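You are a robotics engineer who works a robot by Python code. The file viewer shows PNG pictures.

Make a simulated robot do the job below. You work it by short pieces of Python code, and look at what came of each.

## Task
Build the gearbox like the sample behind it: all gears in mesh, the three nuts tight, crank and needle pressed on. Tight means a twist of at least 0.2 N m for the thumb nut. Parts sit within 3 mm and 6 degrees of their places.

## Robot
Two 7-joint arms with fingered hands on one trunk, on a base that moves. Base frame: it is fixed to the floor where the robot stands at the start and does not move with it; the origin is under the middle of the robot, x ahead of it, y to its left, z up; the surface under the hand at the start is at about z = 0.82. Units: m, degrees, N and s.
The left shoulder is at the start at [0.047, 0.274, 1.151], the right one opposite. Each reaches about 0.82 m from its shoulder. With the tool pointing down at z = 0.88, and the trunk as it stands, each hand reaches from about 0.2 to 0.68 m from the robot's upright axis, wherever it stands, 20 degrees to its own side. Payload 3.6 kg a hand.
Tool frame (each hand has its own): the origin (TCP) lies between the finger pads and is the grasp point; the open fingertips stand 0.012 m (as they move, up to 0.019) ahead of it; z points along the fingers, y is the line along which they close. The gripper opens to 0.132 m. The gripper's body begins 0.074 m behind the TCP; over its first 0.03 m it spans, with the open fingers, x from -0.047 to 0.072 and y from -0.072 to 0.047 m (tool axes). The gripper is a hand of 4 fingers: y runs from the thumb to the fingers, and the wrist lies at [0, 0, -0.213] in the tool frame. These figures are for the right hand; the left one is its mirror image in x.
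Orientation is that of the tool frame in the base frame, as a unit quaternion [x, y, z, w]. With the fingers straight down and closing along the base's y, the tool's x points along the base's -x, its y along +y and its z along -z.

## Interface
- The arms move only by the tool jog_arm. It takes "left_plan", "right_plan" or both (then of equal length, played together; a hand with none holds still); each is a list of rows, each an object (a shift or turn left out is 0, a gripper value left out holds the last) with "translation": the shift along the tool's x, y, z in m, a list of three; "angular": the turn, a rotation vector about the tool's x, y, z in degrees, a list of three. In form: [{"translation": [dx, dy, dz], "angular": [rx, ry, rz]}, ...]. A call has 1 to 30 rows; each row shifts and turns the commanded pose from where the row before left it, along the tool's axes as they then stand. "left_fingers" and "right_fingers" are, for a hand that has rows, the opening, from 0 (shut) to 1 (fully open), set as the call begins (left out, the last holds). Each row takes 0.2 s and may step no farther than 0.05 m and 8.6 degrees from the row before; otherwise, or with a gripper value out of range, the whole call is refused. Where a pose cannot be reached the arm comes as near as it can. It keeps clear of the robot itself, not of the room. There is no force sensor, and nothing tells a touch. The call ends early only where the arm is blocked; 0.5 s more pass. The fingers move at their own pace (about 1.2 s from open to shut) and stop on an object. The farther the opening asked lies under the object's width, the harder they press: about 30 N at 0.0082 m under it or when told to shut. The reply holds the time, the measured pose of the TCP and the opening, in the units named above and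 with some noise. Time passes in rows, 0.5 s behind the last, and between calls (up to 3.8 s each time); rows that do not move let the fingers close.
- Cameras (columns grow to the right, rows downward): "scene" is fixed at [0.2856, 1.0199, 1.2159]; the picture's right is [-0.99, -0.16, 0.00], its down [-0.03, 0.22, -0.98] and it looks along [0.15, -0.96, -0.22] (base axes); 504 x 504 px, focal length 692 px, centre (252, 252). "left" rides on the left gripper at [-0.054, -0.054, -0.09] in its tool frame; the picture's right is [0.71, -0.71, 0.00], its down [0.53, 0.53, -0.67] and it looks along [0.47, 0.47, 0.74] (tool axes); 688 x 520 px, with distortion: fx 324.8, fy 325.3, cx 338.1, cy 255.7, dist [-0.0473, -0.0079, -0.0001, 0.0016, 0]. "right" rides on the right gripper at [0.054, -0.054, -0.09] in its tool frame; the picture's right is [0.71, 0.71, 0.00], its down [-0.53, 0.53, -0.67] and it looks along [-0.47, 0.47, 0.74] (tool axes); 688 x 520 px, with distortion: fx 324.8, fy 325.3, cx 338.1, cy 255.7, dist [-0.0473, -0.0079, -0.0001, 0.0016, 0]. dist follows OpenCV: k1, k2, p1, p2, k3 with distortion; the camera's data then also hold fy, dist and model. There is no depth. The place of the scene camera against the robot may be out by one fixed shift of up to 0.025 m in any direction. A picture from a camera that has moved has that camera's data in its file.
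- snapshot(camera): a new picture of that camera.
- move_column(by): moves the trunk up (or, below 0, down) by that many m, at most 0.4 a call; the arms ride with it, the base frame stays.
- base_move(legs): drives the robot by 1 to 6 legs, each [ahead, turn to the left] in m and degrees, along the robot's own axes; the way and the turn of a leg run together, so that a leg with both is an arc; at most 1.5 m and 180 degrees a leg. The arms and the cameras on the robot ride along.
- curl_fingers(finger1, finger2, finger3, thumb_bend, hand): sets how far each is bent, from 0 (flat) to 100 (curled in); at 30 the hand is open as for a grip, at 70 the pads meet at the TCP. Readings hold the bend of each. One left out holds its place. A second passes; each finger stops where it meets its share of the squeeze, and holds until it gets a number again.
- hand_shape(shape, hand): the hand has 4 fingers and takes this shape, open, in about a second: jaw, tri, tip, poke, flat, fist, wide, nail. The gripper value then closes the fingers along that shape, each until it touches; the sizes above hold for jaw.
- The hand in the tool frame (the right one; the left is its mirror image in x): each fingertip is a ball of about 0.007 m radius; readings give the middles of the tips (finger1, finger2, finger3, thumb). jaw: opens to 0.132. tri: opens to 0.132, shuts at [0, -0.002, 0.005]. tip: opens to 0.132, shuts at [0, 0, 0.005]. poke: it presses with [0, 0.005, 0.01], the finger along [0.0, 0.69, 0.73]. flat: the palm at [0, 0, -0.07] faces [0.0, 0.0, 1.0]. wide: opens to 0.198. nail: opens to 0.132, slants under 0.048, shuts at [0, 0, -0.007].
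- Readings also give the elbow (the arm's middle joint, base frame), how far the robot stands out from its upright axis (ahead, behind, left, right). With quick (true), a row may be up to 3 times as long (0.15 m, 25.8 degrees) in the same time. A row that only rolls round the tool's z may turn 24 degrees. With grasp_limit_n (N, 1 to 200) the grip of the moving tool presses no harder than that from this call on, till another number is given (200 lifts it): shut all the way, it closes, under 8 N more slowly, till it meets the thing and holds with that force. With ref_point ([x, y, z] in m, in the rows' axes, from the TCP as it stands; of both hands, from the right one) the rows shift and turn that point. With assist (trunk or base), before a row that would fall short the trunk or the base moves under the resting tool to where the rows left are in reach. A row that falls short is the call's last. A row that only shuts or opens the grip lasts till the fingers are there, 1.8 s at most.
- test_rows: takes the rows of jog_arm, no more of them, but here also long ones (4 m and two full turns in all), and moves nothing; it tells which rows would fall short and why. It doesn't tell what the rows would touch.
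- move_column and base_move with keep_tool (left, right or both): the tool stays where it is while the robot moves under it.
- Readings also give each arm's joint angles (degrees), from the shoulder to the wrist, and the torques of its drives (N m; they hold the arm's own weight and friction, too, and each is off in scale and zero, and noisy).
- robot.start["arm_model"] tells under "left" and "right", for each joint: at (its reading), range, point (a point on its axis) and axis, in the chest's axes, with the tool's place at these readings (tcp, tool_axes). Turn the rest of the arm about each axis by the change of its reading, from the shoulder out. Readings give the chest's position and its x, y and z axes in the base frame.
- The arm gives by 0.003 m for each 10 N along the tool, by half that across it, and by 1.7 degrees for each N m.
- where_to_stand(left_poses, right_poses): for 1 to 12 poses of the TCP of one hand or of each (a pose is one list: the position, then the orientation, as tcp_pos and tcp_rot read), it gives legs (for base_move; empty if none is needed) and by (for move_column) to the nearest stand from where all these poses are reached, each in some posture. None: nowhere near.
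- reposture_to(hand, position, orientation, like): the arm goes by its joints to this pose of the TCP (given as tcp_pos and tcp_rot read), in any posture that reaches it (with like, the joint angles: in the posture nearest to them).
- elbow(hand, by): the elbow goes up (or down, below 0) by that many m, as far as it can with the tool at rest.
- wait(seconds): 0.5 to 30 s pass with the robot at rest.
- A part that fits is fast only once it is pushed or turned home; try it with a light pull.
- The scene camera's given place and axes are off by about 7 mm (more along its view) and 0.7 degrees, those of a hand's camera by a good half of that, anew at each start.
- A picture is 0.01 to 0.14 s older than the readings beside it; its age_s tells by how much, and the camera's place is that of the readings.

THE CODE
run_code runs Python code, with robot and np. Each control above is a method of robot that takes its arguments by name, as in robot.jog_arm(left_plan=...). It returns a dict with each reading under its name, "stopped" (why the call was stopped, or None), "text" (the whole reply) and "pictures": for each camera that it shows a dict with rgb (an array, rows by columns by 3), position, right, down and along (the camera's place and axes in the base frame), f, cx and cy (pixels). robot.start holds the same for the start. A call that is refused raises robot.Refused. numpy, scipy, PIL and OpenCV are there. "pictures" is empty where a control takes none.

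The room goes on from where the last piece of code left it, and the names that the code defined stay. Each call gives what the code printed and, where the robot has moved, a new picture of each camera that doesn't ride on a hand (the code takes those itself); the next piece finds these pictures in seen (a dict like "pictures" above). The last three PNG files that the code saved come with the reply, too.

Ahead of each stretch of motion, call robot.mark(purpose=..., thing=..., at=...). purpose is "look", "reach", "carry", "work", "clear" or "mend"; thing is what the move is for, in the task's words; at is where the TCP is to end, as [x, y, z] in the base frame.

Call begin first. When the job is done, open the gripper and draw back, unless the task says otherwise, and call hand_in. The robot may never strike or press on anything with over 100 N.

Request:
begin()

```text
The code runs in /workdir/runs/start0.
t: 0.0
left_tcp_pos: [0.3507, -0.0526, 1.1516]
left_tcp_rot: [0.0, 1.0, 0.001, 0.0]
left_grip_width: 0.1318
left_shape: jaw
left_bend: [30.0, 30.0, 30.0, 30.0]
left_fingertips: [[-0.0736, 0.0004, 0.0055], [-0.0001, 0.0736, 0.0056], [0.0729, -0.0006, 0.0045], [-0.0005, -0.0727, 0.0046]]
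left_joint angles: [117.5, 21.5, -62.5, 80.8, -66.0, 103.4, 0.1]
left_joint torques: [9.98, 6.03, 4.66, -0.87, -0.03, 0.08, 0.2]
left_elbow: [0.3242, 0.2251, 1.2902]
right_tcp_pos: [0.3388, -0.3873, 1.0493]
right_tcp_rot: [0.0, 1.0, 0.0, -0.001]
right_grip_width: 0.1321
right_shape: jaw
right_bend: [30.0, 30.0, 30.0, 30.0]
right_fingertips: [[0.0729, 0.0004, 0.005], [0.0002, 0.0724, 0.0048], [-0.0721, -0.0002, 0.0051], [-0.0004, -0.0722, 0.0047]]
right_joint angles: [52.1, 92.2, -24.6, 122.6, -71.1, 104.8, 138.7]
right_joint torques: [7.01, 7.04, 5.06, -1.2, 0.06, 0.05, 0.05]
right_elbow: [0.1351, -0.5746, 1.1815]
trunk travel left (down, up): [-0.4, 0.276]
robot x, y, heading: [-0.0009, 0.0003, 0.3]
stands out: [0.431, 0.257, 0.343, 0.643]
chest position: [0.0087, 0.0012, 1.123]
chest axes: [[0.9992, 0.0, -0.0388], [0.0, 1.0, 0.0001], [0.0388, -0.0001, 0.9992]]
at 0 s; pictures: scene
```

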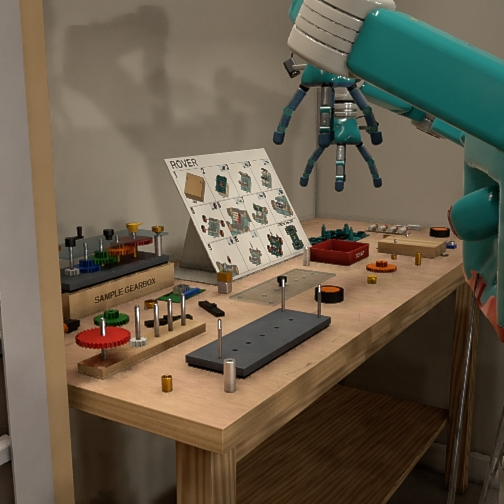

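```python
import numpy as np, cv2, json
from PIL import Image
print({k:(v if k!='pictures' else list(v.keys())) for k,v in robot.start.items()})
def save(p,name,scale=1,box=None):
    im=Image.fromarray(p['rgb'])
    if box: im=im.crop(box)
    if scale!=1: im=im.resize((int(im.width*scale),int(im.height*scale)),Image.LANCZOS)
    im.save(name)
r=robot.snapshot(camera='left'); print(r.keys()); pl=r['pictures']['left']; print({k:v for k,v in pl.items() if k!='rgb'})
r=robot.snapshot(camera='right'); pr=r['pictures']['right']; print({k:v for k,v in pr.items() if k!='rgb'})
r=robot.snapshot(camera='scene'); ps=r['pictures']['scene']; print({k:v for k,v in ps.items() if k!='rgb'})
save(pl,'l.png',2); save(pr,'r.png',2); save(ps,'s.png',3,(40,130,504,440))
```

```text
{'stopped': None, 'text': 't: 0.0\nleft_tcp_pos: [0.3507, -0.0526, 1.1516]\nleft_tcp_rot: [0.0, 1.0, 0.001, 0.0]\nleft_grip_width: 0.1318\nleft_shape: jaw\nleft_bend: [30.0, 30.0, 30.0, 30.0]\nleft_fingertips: [[-0.0736, 0.0004, 0.0055], [-0.0001, 0.0736, 0.0056], [0.0729, -0.0006, 0.0045], [-0.0005, -0.0727, 0.0046]]\nleft_joint angles: [117.5, 21.5, -62.5, 80.8, -66.0, 103.4, 0.1]\nleft_joint torques: [9.98, 6.03, 4.66, -0.87, -0.03, 0.08, 0.2]\nleft_elbow: [0.3242, 0.2251, 1.2902]\nright_tcp_pos: [0.3388, -0.3873, 1.0493]\nright_tcp_rot: [0.0, 1.0, 0.0, -0.001]\nright_grip_width: 0.1321\nright_shape: jaw\nright_bend: [30.0, 30.0, 30.0, 30.0]\nright_fingertips: [[0.0729, 0.0004, 0.005], [0.0002, 0.0724, 0.0048], [-0.0721, -0.0002, 0.0051], [-0.0004, -0.0722, 0.0047]]\nright_joint angles: [52.1, 92.2, -24.6, 122.6, -71.1, 104.8, 138.7]\nright_joint torques: [7.01, 7.04, 5.06, -1.2, 0.06, 0.05, 0.05]\nright_elbow: [0.1351, -0.5746, 1.1815]\ntrunk travel left (down, up): [-0.4, 0.276]\nrobot x, y, heading: [-0.0009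, 0.0003, 0.3]\nstands out: [0.431, 0.257, 0.343, 0.643]\nchest position: [0.0087, 0.0012, 1.123]\nchest axes: [[0.9992, 0.0, -0.0388], [0.0, 1.0, 0.0001], [0.0388, -0.0001, 0.9992]]', 't': 0.0, 'left_tcp_pos': [0.3507, -0.0526, 1.1516], 'left_tcp_rot': [0.0, 1.0, 0.001, 0.0], 'left_grip_width': 0.1318, 'left_shape': 'jaw', 'left_bend': [30.0, 30.0, 30.0, 30.0], 'left_fingertips': [[-0.0736, 0.0004, 0.0055], [-0.0001, 0.0736, 0.0056], [0.0729, -0.0006, 0.0045], [-0.0005, -0.0727, 0.0046]], 'left_joint angles': [117.5, 21.5, -62.5, 80.8, -66.0, 103.4, 0.1], 'left_joint torques': [9.98, 6.03, 4.66, -0.87, -0.03, 0.08, 0.2], 'left_elbow': [0.3242, 0.2251, 1.2902], 'right_tcp_pos': [0.3388, -0.3873, 1.0493], 'right_tcp_rot': [0.0, 1.0, 0.0, -0.001], 'right_grip_width': 0.1321, 'right_shape': 'jaw', 'right_bend': [30.0, 30.0, 30.0, 30.0], 'right_fingertips': [[0.0729, 0.0004, 0.005], [0.0002, 0.0724, 0.0048], [-0.0721, -0.0002, 0.0051], [-0.0004, -0.0722, 0.0047]], 'right_joint angles': [52.1, 92.2, -24.6, 122.6, -71.1, 104.8, 138.7], 'right_joint torques': [7.01, 7.04, 5.06, -1.2, 0.06, 0.05, 0.05], 'right_elbow': [0.1351, -0.5746, 1.1815], 'trunk travel left (down, up)': [-0.4, 0.276], 'robot x, y, heading': [-0.0009, 0.0003, 0.3], 'stands out': [0.431, 0.257, 0.343, 0.643], 'chest position': [0.0087, 0.0012, 1.123], 'chest axes': [[0.9992, 0.0, -0.0388], [0.0, 1.0, 0.0001], [0.0388, -0.0001, 0.9992]], 'pictures': ['scene', 'right', 'left'], 'arm_model': {'left': {'at': [117.5, 21.5, -62.5, 80.8, -65.97, 103.38, 0.11], 'range': [[-66.0, 170.0], [-23.0, 147.0], [-147.0, 147.0], [2.0, 144.0], [-164.0, 164.0], [-115.0, 115.0], [-172.0, 172.0]], 'point': [[0.0191, 0.2146, 0.0015], [0.0369, 0.274, 0.0295], [0.1196, 0.268, 0.0729], [0.3082, 0.2255, 0.1786], [0.3334, 0.1386, 0.2125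], [0.3313, -0.052, 0.2578], [0.3334, -0.052, 0.2028]], 'axis': [[0.0002, -0.9554, -0.2955], [-0.4624, -0.2621, 0.8471], [-0.8841, 0.0642, -0.4628], [0.441, -0.2122, -0.872], [0.0108, 0.9728, -0.2313], [0.9992, -0.0019, 0.0388], [-0.0388, 0.0001, 0.9992]], 'slides': [False, False, False, False, False, False, False], 'tcp': [0.3396, -0.052, 0.045], 'tool_axes': [[-0.9992, -0.0001, -0.0388], [-0.0001, 1.0, -0.0001], [0.0388, -0.0001, -0.9992]]}, 'right': {'at': [52.08, 92.22, -24.6, 122.64, -71.1, 104.79, 138.72], 'range': [[-66.0, 170.0], [-23.0, 147.0], [-147.0, 147.0], [2.0, 144.0], [-164.0, 164.0], [-115.0, 115.0], [-172.0, 172.0]], 'point': [[0.0191, -0.2145, 0.0015], [0.0349, -0.2803, 0.0089], [0.054, -0.371, 0.0214], [0.124, -0.5758, 0.0629], [0.2006, -0.5288, 0.0985], [0.3235, -0.3865, 0.1533], [0.3256, -0.3865, 0.0984]], 'axis': [[-0.0002, -0.9553, 0.2956], [-0.614, -0.2332, -0.7541], [0.2037, -0.9698, 0.134], [-0.4378, 0.0322, 0.8985], [0.6275, 0.7266, 0.2797], [-0.7509, 0.6598, -0.0291], [0.0387, 0.0, -0.9993]], 'slides': [False, False, False, False, False, False, False], 'tcp': [0.3318, -0.3865, -0.0594], 'tool_axes': [[-0.9993, 0.0, -0.0387], [0.0, 1.0, 0.0], [0.0387, 0.0, -0.9993]]}}}
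dict_keys(['stopped', 'text', 'taken', 'pictures'])
{'position': array([ 0.4058, -0.1065,  1.2417]), 'right': array([-7.063e-01, -7.079e-01, -6.000e-04]), 'down': array([-0.5272,  0.5254,  0.6678]), 'along': array([-0.4723,  0.472 , -0.7443]), 'f': 324.8, 'cx': 338.1, 'cy': 255.7, 'fy': 325.3, 'dist': array([-0.0473, -0.0079, -0.0001,  0.0016,  0.    ]), 'model': 'radial', 'age_s': 0.044}
{'position': array([ 0.2855, -0.44  ,  1.1398]), 'right': array([-0.7071,  0.7071,  0.0008]), 'down': array([0.5265, 0.5258, 0.6682]), 'along': array([ 0.472 ,  0.4729, -0.744 ]), 'f': 324.8, 'cx': 338.1, 'cy': 255.7, 'fy': 325.3, 'dist': array([-0.0473, -0.0079, -0.0001,  0.0016,  0.    ]), 'model': 'radial', 'age_s': 0.052}
{'position': array([0.2856, 1.0199, 1.2159]), 'right': array([-0.9874, -0.1584,  0.    ]), 'down': array([-0.0349,  0.2178, -0.9754]), 'along': array([ 0.1545, -0.9631, -0.2206]), 'f': 692.4, 'cx': 252.0, 'cy': 252.0, 'age_s': 0.022}
at 0 s; pictures: l.png, r.png, s.png
```

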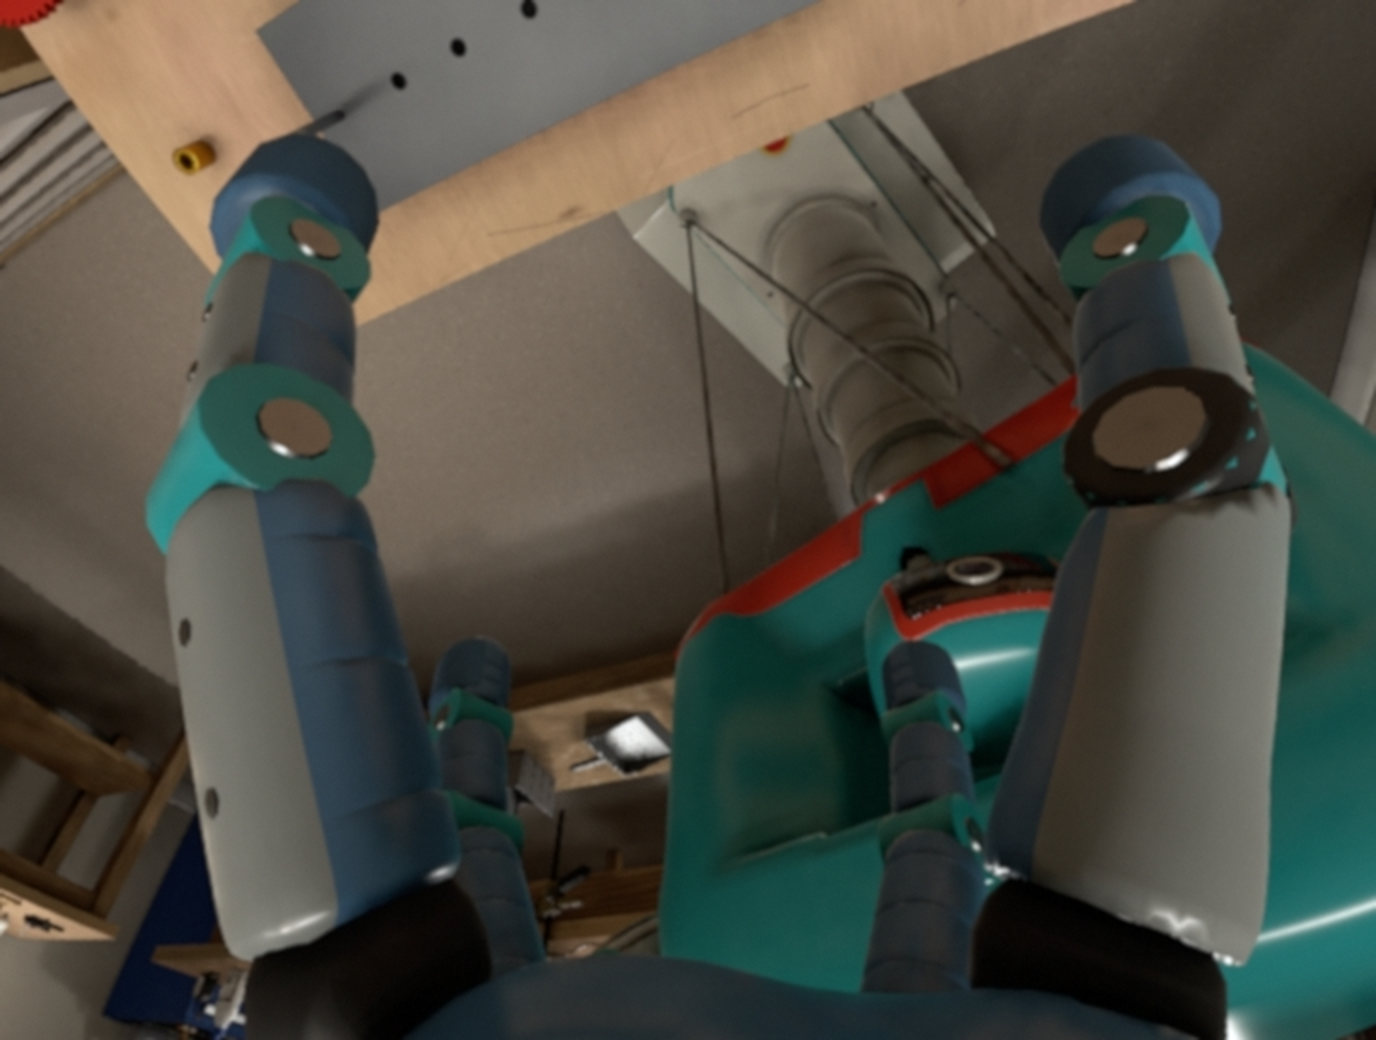

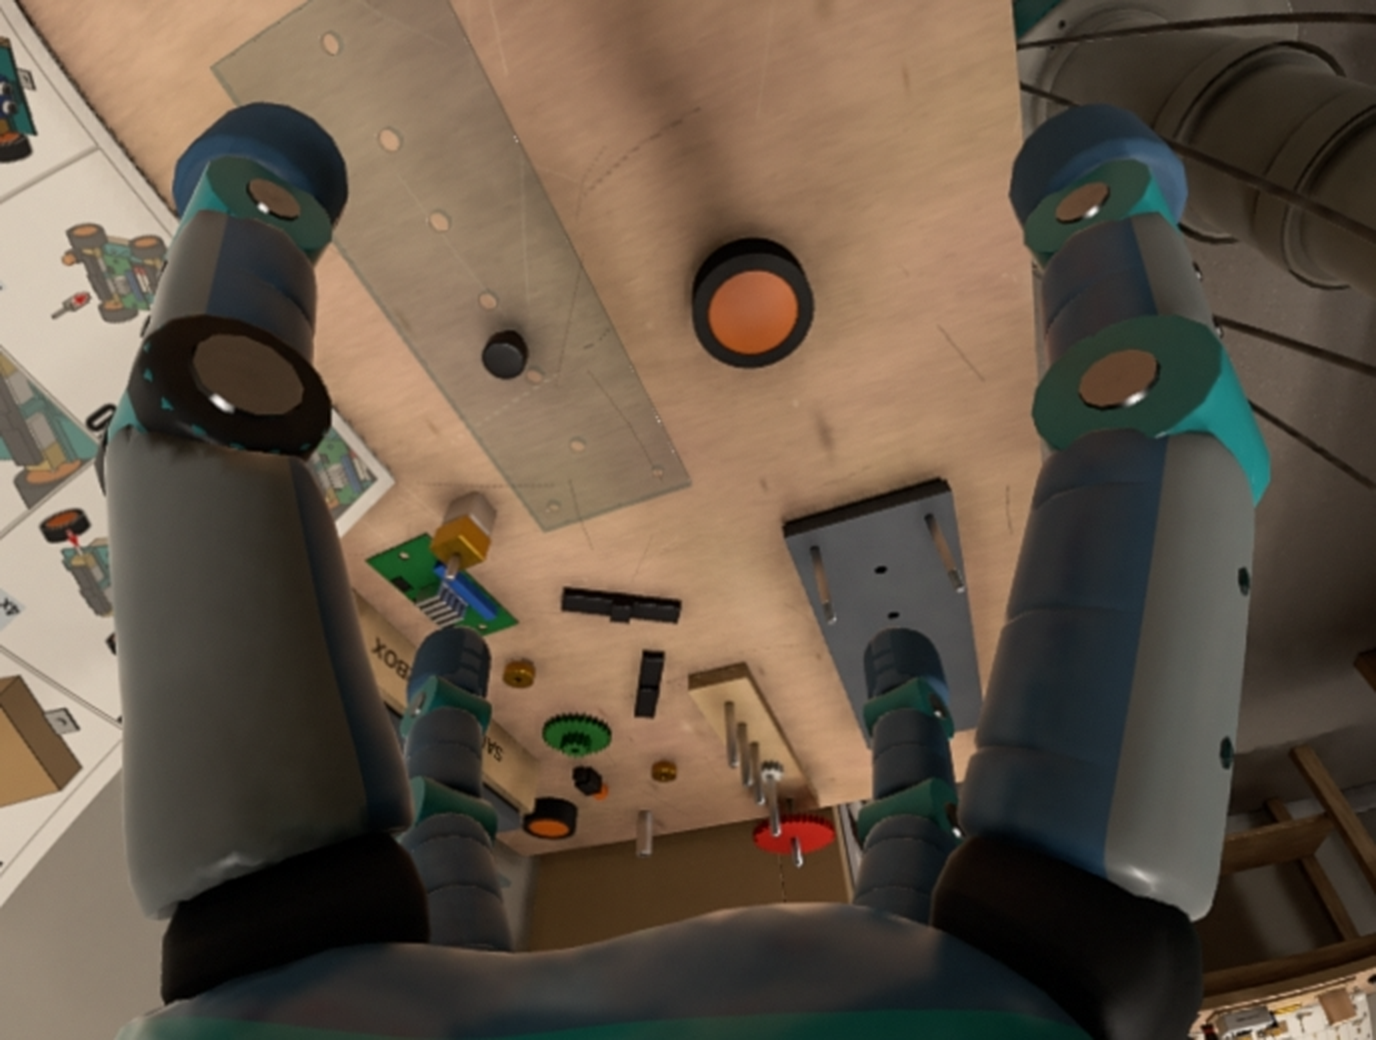

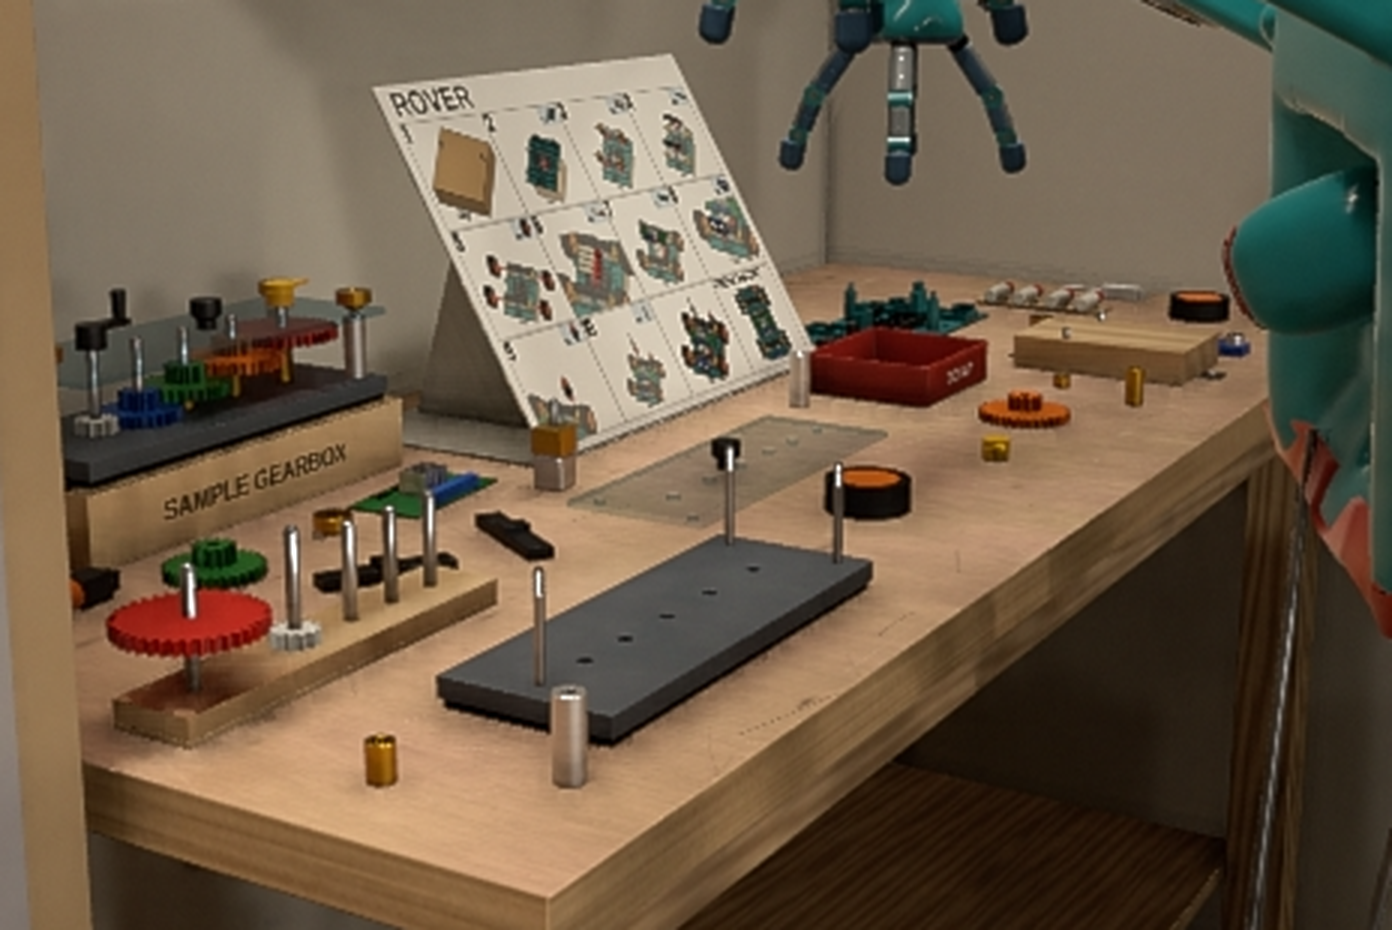

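```python
def snap(cam,n=1):
    acc=None
    for i in range(n):
        p=robot.snapshot(camera=cam)['pictures'][cam]
        a=p['rgb'].astype(np.float32)
        acc=a if acc is None else acc+a
        if i==0: P=dict(p); pos=[]; 
        pos.append(np.r_[p['position'],p['right'],p['down'],p['along']])
    P['rgb']=np.clip(acc/n+0.5,0,255).astype(np.uint8)
    m=np.mean(pos,0)
    P['position']=m[:3]
    R=np.array([m[3:6],m[6:9],m[9:12]]).T
    U,S,Vt=np.linalg.svd(R); R=U@Vt
    P['right'],P['down'],P['along']=R[:,0],R[:,1],R[:,2]
    return P
def crop(p,name,box,scale,grid=10,gamma=1.0):
    x0,y0,x1,y1=box
    a=p['rgb'][y0:y1,x0:x1]
    if gamma!=1: a=(255*(a/255.)**gamma).astype(np.uint8)
    a=cv2.resize(a,None,fx=scale,fy=scale,interpolation=cv2.INTER_CUBIC).copy()
    if grid:
        for x in range((x0//grid+1)*grid,x1,grid):
            X=int((x-x0+0.5)*scale); cv2.line(a,(X,0),(X,8),(255,255,0),1); 
            if (x//grid)%2==0: cv2.putText(a,str(x),(X-12,22),cv2.FONT_HERSHEY_SIMPLEX,0.45,(255,255,0),1)
        for y in range((y0//grid+1)*grid,y1,grid):
            Y=int((y-y0+0.5)*scale); cv2.line(a,(0,Y),(8,Y),(255,255,0),1)
            if (y//grid)%2==0: cv2.putText(a,str(y),(10,Y+4),cv2.FONT_HERSHEY_SIMPLEX,0.45,(255,255,0),1)
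    Image.fromarray(a).save(name)
    return a
S0=snap('scene',8); R0=snap('right',6); L0=snap('left',6)
crop(S0,'a.png',(50,205,190,325),9,gamma=0.75)
crop(S0,'b.png',(55,270,255,410),7,gamma=0.8)
crop(S0,'c.png',(280,205,480,325),7,gamma=0.8)
```

```text
at 0 s; pictures: a.png, b.png, c.png
```

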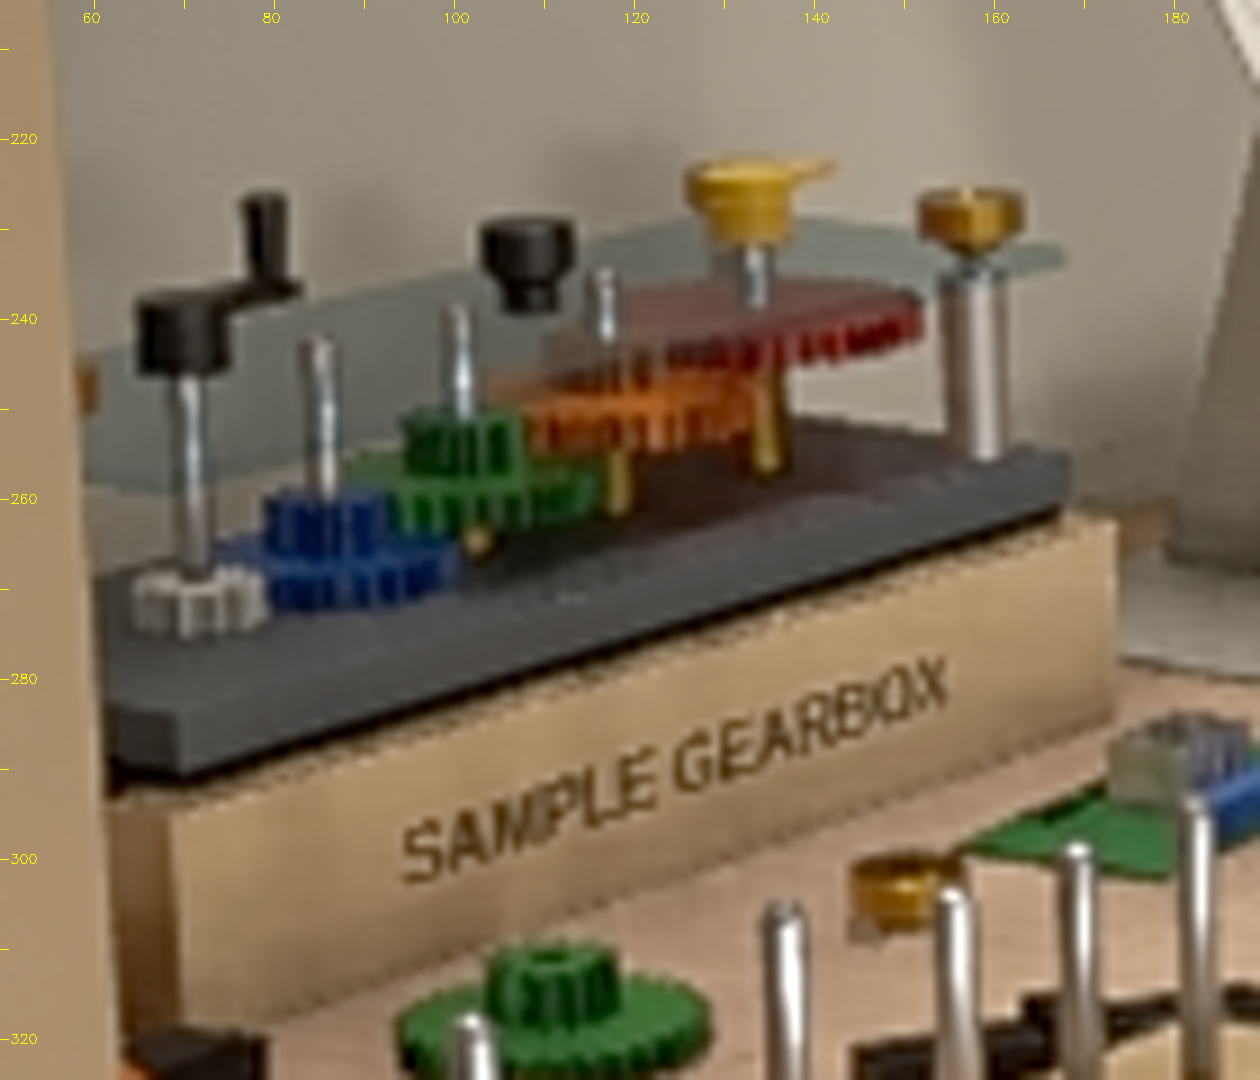

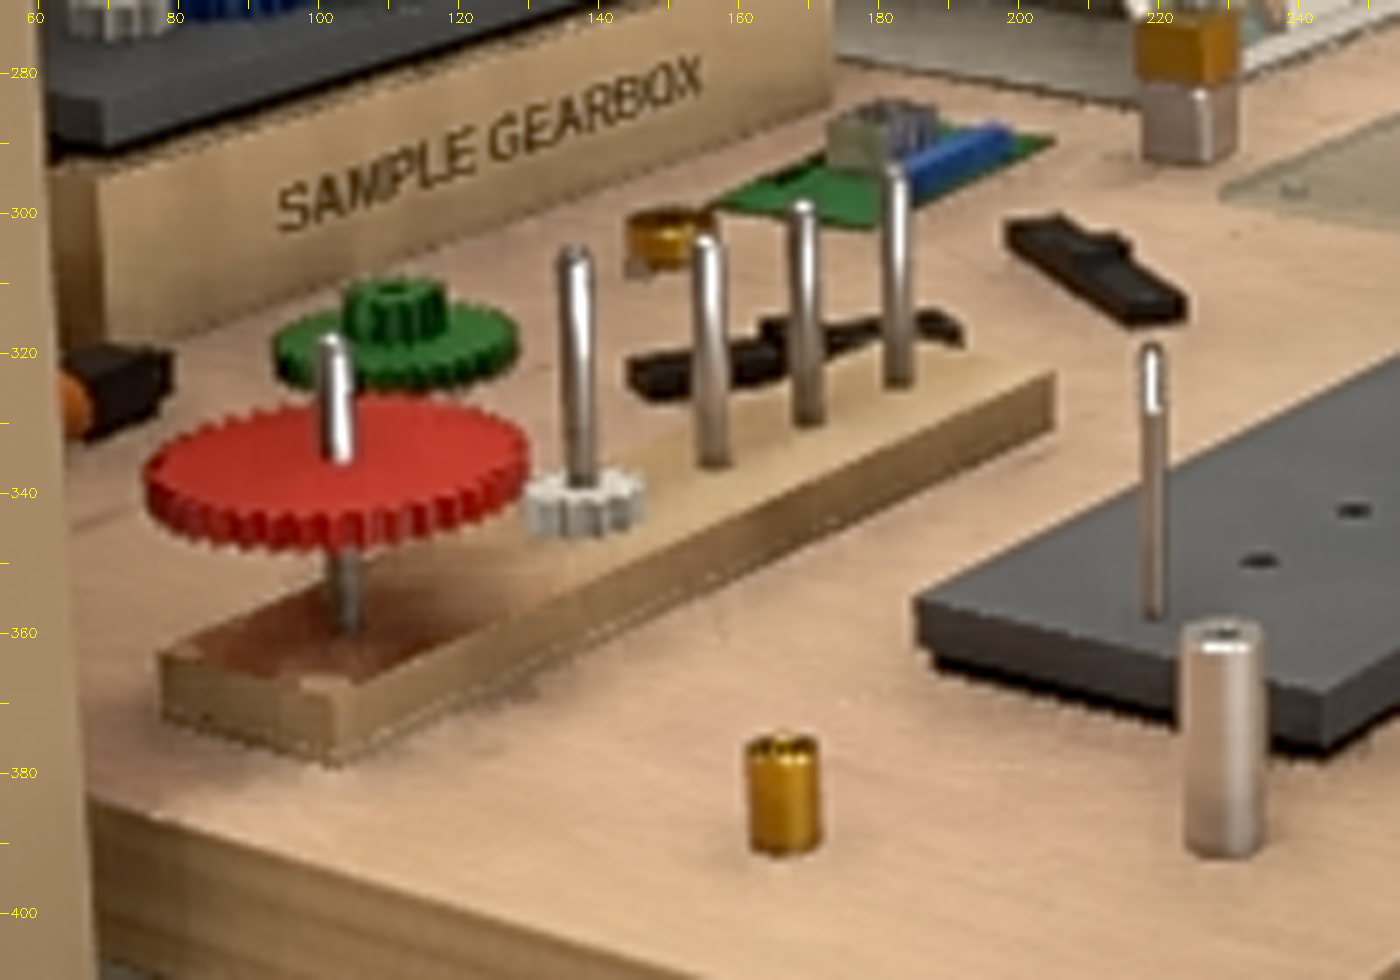

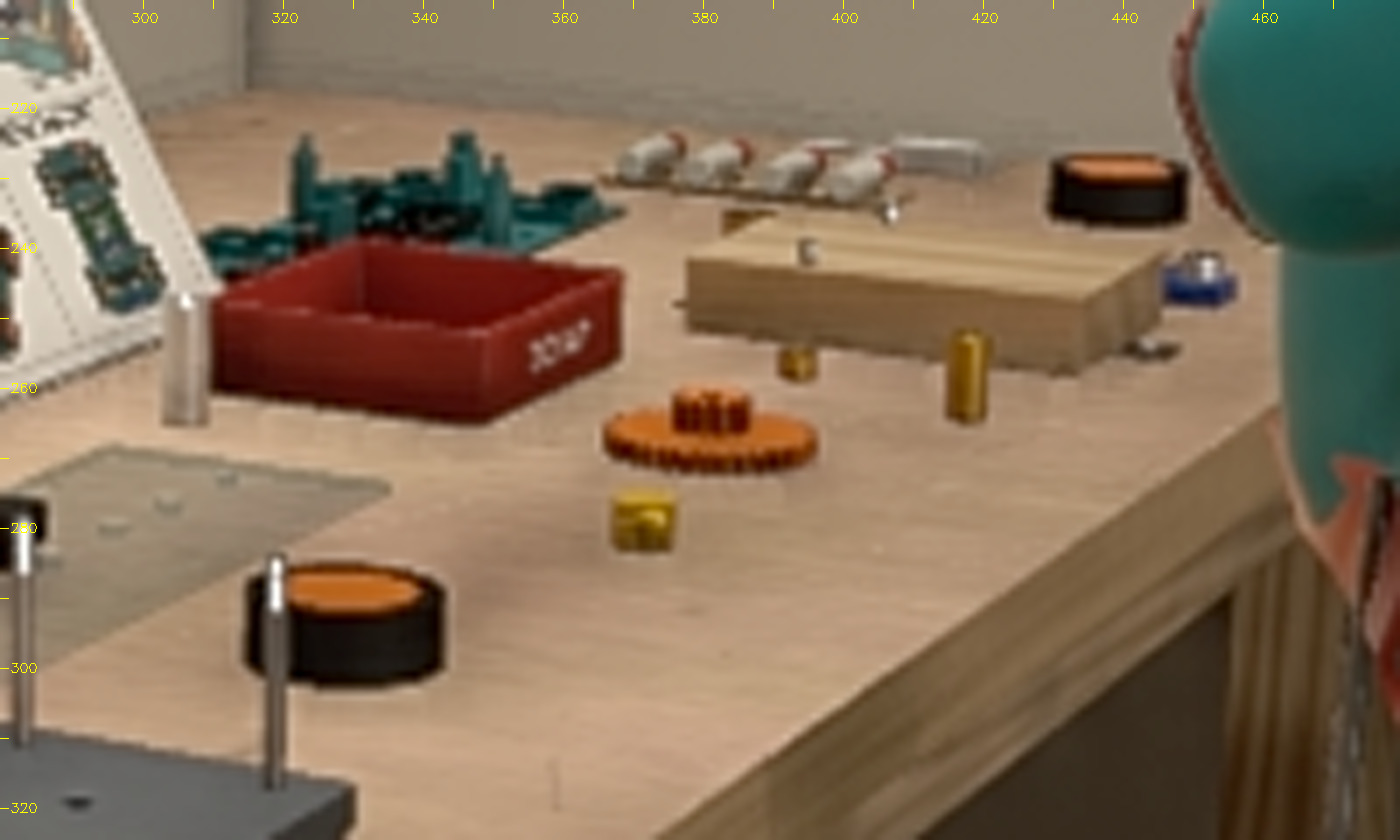

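```python
from scipy.spatial.transform import Rotation as Rot
def KD(p):
    K=np.array([[p['f'],0,p['cx']],[0,p.get('fy',p['f']),p['cy']],[0,0,1.]])
    D=np.array(p.get('dist',np.zeros(5)),float)
    return K,D
def camR(p): return np.array([p['right'],p['down'],p['along']]).T
def proj(p,X):
    X=np.atleast_2d(np.array(X,float)); c=(X-p['position'])@camR(p)
    K,D=KD(p); z=np.maximum(c[:,2],1e-6)
    x=c[:,0]/z; y=c[:,1]/z; r2=x*x+y*y
    k1,k2,p1,p2,k3=D
    f=1+k1*r2+k2*r2*r2+k3*r2**3
    xd=x*f+2*p1*x*y+p2*(r2+2*x*x); yd=y*f+p1*(r2+2*y*y)+2*p2*x*y
    uv=np.stack([K[0,0]*xd+K[0,2],K[1,1]*yd+K[1,2]],1)
    uv[(c[:,2]<=0)|(r2>3.0)]=-1e4
    return uv
def ray(p,uv):
    K,D=KD(p)
    n=cv2.undistortPointsIter(np.array(uv,float).reshape(-1,1,2),K,D,None,None,(cv2.TERM_CRITERIA_COUNT|cv2.TERM_CRITERIA_EPS,50,1e-9)).reshape(-1,2)
    d=np.c_[n,np.ones(len(n))]@camR(p).T
    return d/np.linalg.norm(d,axis=1,keepdims=True)
def onz(p,uv,z):
    d=ray(p,uv); t=(z-p['position'][2])/d[:,2]
    o=p['position']+d*t[:,None]
    return o if np.ndim(uv)>1 else o[0]
def tri(obs):
    A=np.zeros((3,3)); b=np.zeros(3)
    for p,uv in obs:
        d=ray(p,uv)[0]; M=np.eye(3)-np.outer(d,d); A+=M; b+=M@p['position']
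    X=np.linalg.solve(A,b)
    return X,[np.round(proj(p,X)[0]-uv,1) for p,uv in obs]
def ortho(p,z,xr,yr,res,name=None,grid=0.05):
    # image: up = +x, left = +y
    xs=np.arange(xr[1],xr[0],-res); ys=np.arange(yr[1],yr[0],-res)
    Y,X=np.meshgrid(ys,xs)
    uv=proj(p,np.c_[X.ravel(),Y.ravel(),np.full(X.size,z)]).reshape(*X.shape,2).astype(np.float32)
    a=cv2.remap(p['rgb'],uv[...,0],uv[...,1],cv2.INTER_CUBIC).copy()
    if grid:
        for x in np.arange(np.ceil(xr[0]/grid)*grid,xr[1],grid):
            r=int(round((xr[1]-x)/res)); cv2.line(a,(0,r),(10,r),(255,255,0),1); cv2.putText(a,'%.3f'%x,(12,r+4),cv2.FONT_HERSHEY_SIMPLEX,0.4,(255,255,0),1)
            for y in np.arange(np.ceil(yr[0]/grid)*grid,yr[1],grid):
                c=int(round((yr[1]-y)/res)); cv2.circle(a,(c,r),1,(0,255,255),-1)
        for y in np.arange(np.ceil(yr[0]/grid)*grid,yr[1],grid):
            c=int(round((yr[1]-y)/res)); cv2.line(a,(c,0),(c,10),(255,255,0),1); cv2.putText(a,'%.3f'%y,(c-18,22),cv2.FONT_HERSHEY_SIMPLEX,0.4,(255,255,0),1)
    if name: Image.fromarray(a).save(name)
    return a
ortho(S0,0.82,(0.1,0.85),(-1.0,0.4),0.001,'a.png',0.1)
ortho(R0,0.82,(0.1,0.85),(-0.7,0.4),0.0008,'b.png',0.1)
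crop(R0,'c.png',(170,230,500,450),4,grid=10,gamma=0.7);
```

```text
at 0 s; pictures: a.png, b.png, c.png
```

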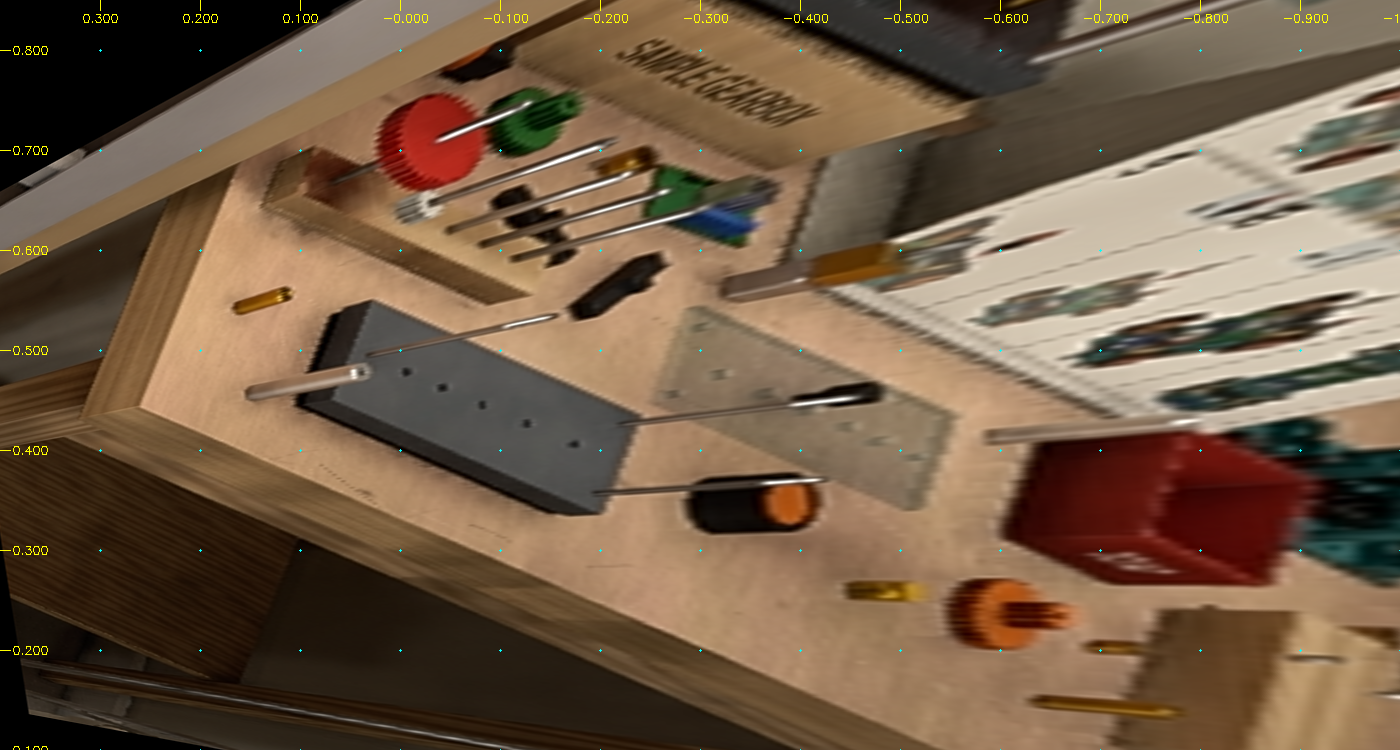

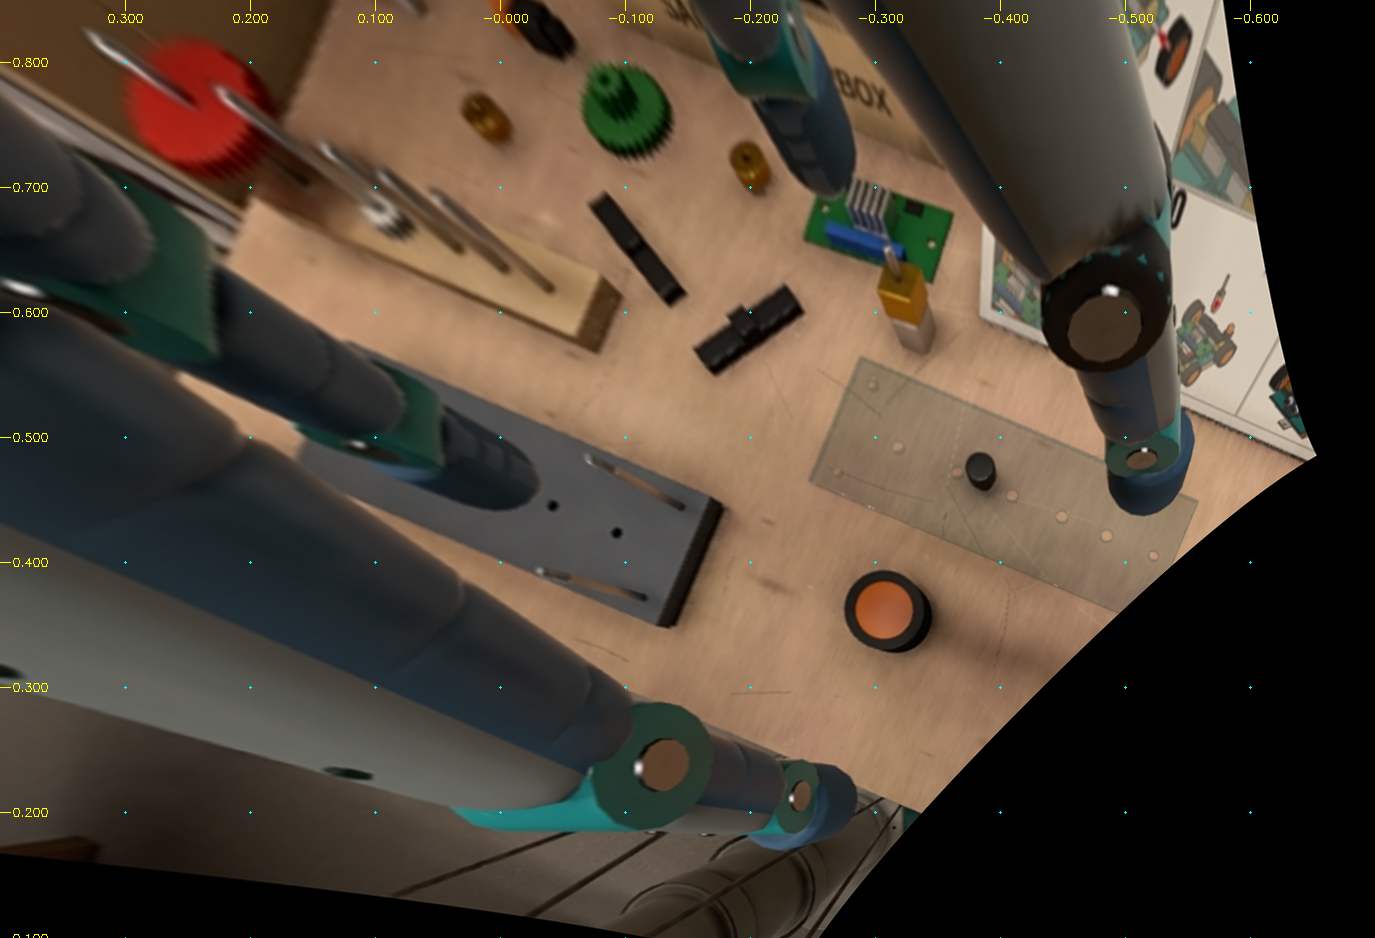

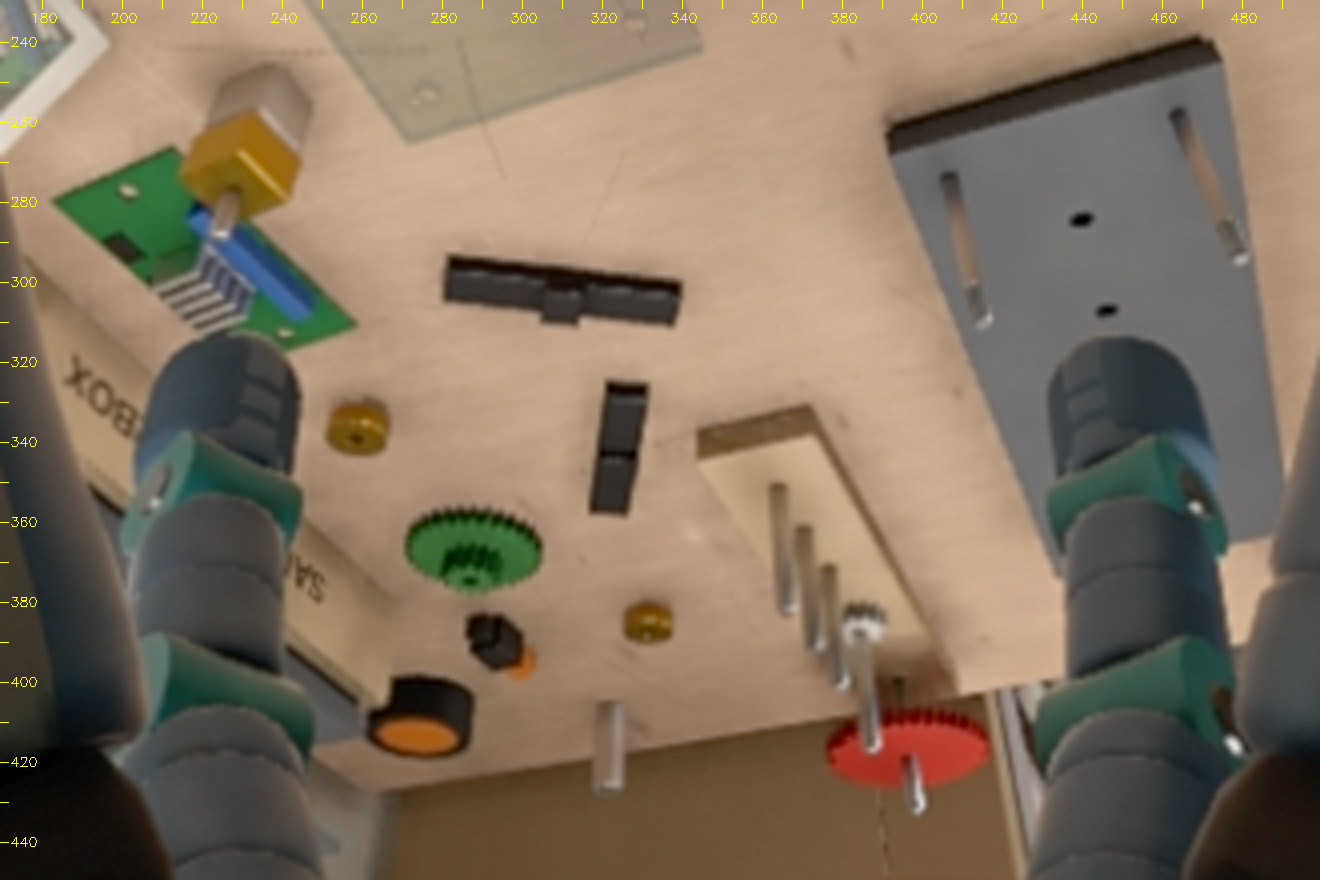

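```python
def Rdown(yaw):  # tool straight down; yaw about world z from the standard pose
    return Rot.from_euler('z',yaw,degrees=True)*Rot.from_quat([0,1,0,0])
def P7(p,R): return [float(v) for v in np.r_[p,R.as_quat()]]
for nm,lp,rp in [('far pillar L',[[0.85,0.06,0.86]],None),('green L',[[0.75,-0.1,0.83]],None),('nut L',[[0.72,-0.2,0.83]],None),('rack L',[[0.68,0.14,0.88]],None),('far pillar R',None,[[0.85,0.06,0.86]]),('green R',None,[[0.75,-0.1,0.83]]),('nut R',None,[[0.72,-0.2,0.83]]),
   ('all L',[[0.85,0.06,0.86],[0.75,-0.1,0.83],[0.72,-0.2,0.83],[0.68,0.14,0.88],[0.46,0.14,0.85],[0.37,-0.12,0.9]],None)]:
    kw={}
    if lp: kw['left_poses']=[P7(p,Rdown(0)) for p in lp]
    if rp: kw['right_poses']=[P7(p,Rdown(0)) for p in rp]
    try:
        r=robot.where_to_stand(**kw); print(nm,r['text'])
    except Exception as e: print(nm,'ERR',e)
r=robot.test_rows(left_plan=[{'translation':[-0.4,-0.05,0.3]}]); print(r)
print([m for m in dir(robot) if not m.startswith('_')])
```

```text
far pillar L legs: [[0.0, 45.0], [0.2121, 0.0], [0.0, -135.0]]
by: 0.0
green L legs: [[0.0, 45.0], [0.1061, 0.0], [0.0, -105.0]]
by: -0.1
nut L legs: [[0.0, -90.0], [0.15, 0.0], [0.0, 30.0]]
by: -0.1
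rack L legs: [[0.0, -45.0], [0.1061, 0.0], [0.0, 30.0]]
by: -0.1
far pillar R legs: [[0.15, 0.0], [0.0, 60.0]]
by: 0.0
green R legs: [[0.0, 45.0], [0.1061, 0.0], [0.0, -15.0]]
by: -0.1
nut R legs: [[0.075, 0.0], [0.0, 30.0]]
by: 0.0
all L legs: [[0.0, 45.0], [0.1061, 0.0], [0.0, -135.0]]
by: -0.3
{'stopped': None, 'text': "left hand would fall short: row 1 (row 1: the arm would meet the robot's body; short by 0.301 m and 0.0 degrees; no clear posture reaches the last pose from here; it does with the base 0.3 m ahead and 0.0 to the left; with assist the robot looks for a place from which the rows are in reach)\nleft fingertips at the last pose, as now bent (base frame): [[0.823, -0.102, 0.849], [0.75, -0.029, 0.849], [0.677, -0.102, 0.849], [0.75, -0.175, 0.849]]", 'left hand would fall short': "row 1 (row 1: the arm would meet the robot's body; short by 0.301 m and 0.0 degrees; no clear posture reaches the last pose from here; it does with the base 0.3 m ahead and 0.0 to the left; with assist the robot looks for a place from which the rows are in reach)", 'left fingertips at the last pose, as now bent (base frame)': [[0.823, -0.102, 0.849], [0.75, -0.029, 0.849], [0.677, -0.102, 0.849], [0.75, -0.175, 0.849]], 'pictures': {}}
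['Refused', 'start']
at 0 s; pictures: scene
```

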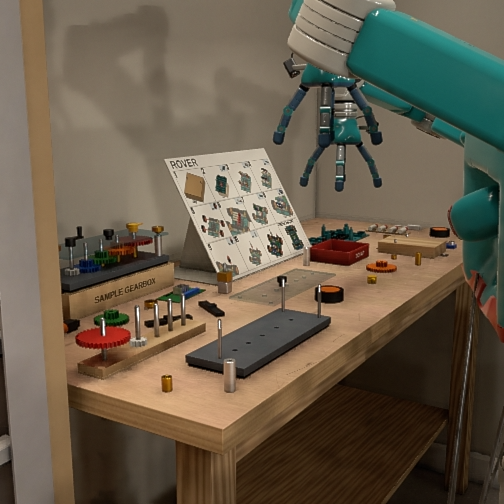

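```python
AM=robot.start['arm_model']
def fk(hand,q):
    m=AM[hand]; R=np.eye(3); t=np.zeros(3); pts=[]
    for i in range(7):
        a=np.array(m['axis'][i]); a=a/np.linalg.norm(a); p=np.array(m['point'][i])
        Ri=Rot.from_rotvec(a*np.radians(q[i]-m['at'][i])).as_matrix()
        pts.append(R@p+t)
        t=R@(p-Ri@p)+t; R=R@Ri
    T=np.array(m['tool_axes']).T
    return R@np.array(m['tcp'])+t, R@T, np.array(pts)
for h in ['left','right']:
    p,R,pts=fk(h,[0,0,0,0,0,0,0]); print(h,p.round(3)); print(pts.round(3)); print(R.round(2))
for x in [0.6,0.63,0.65,0.67,0.7,0.73,0.76,0.8]:
    r=robot.where_to_stand(left_poses=[P7([x,0.274,0.83],Rdown(0))]); print(x,r['text'].replace('\n',' '))
```

```text
left [ 0.02   0.283 -0.811]
[[ 0.019  0.215  0.002]
 [ 0.019  0.283  0.002]
 [ 0.019  0.283 -0.092]
 [ 0.049  0.283 -0.31 ]
 [ 0.019  0.283 -0.403]
 [ 0.02   0.283 -0.598]
 [ 0.02   0.283 -0.653]]
[[-0.  1.  0.]
 [ 1.  0.  0.]
 [ 0.  0. -1.]]
right [ 0.02  -0.283 -0.811]
[[ 0.019 -0.214  0.002]
 [ 0.019 -0.283  0.002]
 [ 0.019 -0.283 -0.092]
 [ 0.048 -0.283 -0.31 ]
 [ 0.019 -0.283 -0.403]
 [ 0.02  -0.283 -0.598]
 [ 0.02  -0.283 -0.653]]
[[-0.  1.  0.]
 [ 1.  0.  0.]
 [ 0.  0. -1.]]
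0.6 legs: [[0.075, 0.0]] by: -0.1
0.63 legs: [[0.075, 0.0], [0.0, -15.0]] by: 0.0
0.65 legs: [[0.075, 0.0], [0.0, -15.0]] by: 0.0
0.67 legs: [[0.075, 0.0], [0.0, -15.0]] by: -0.1
0.7 legs: [[0.0, 26.6], [0.1677, 0.0], [0.0, -41.6]] by: 0.0
0.73 legs: [[0.0, 26.6], [0.1677, 0.0], [0.0, -41.6]] by: 0.0
0.76 legs: [[0.0, 26.6], [0.1677, 0.0], [0.0, -41.6]] by: -0.1
0.8 legs: [[0.0, 45.0], [0.1061, 0.0], [0.0, -105.0]] by: -0.1
at 0 s; pictures: scene
```

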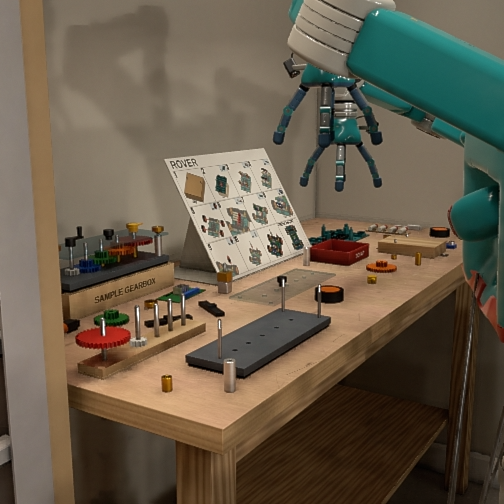

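```python
crop(S0,'a.png',(150,230,504,504),4,grid=10,gamma=0.55)
crop(L0,'b.png',(0,0,688,330),2,grid=20,gamma=0.7)
crop(S0,'c.png',(155,140,315,290),8,grid=10,gamma=1.0);
```

```text
at 0 s; pictures: a.png, b.png, c.png
```

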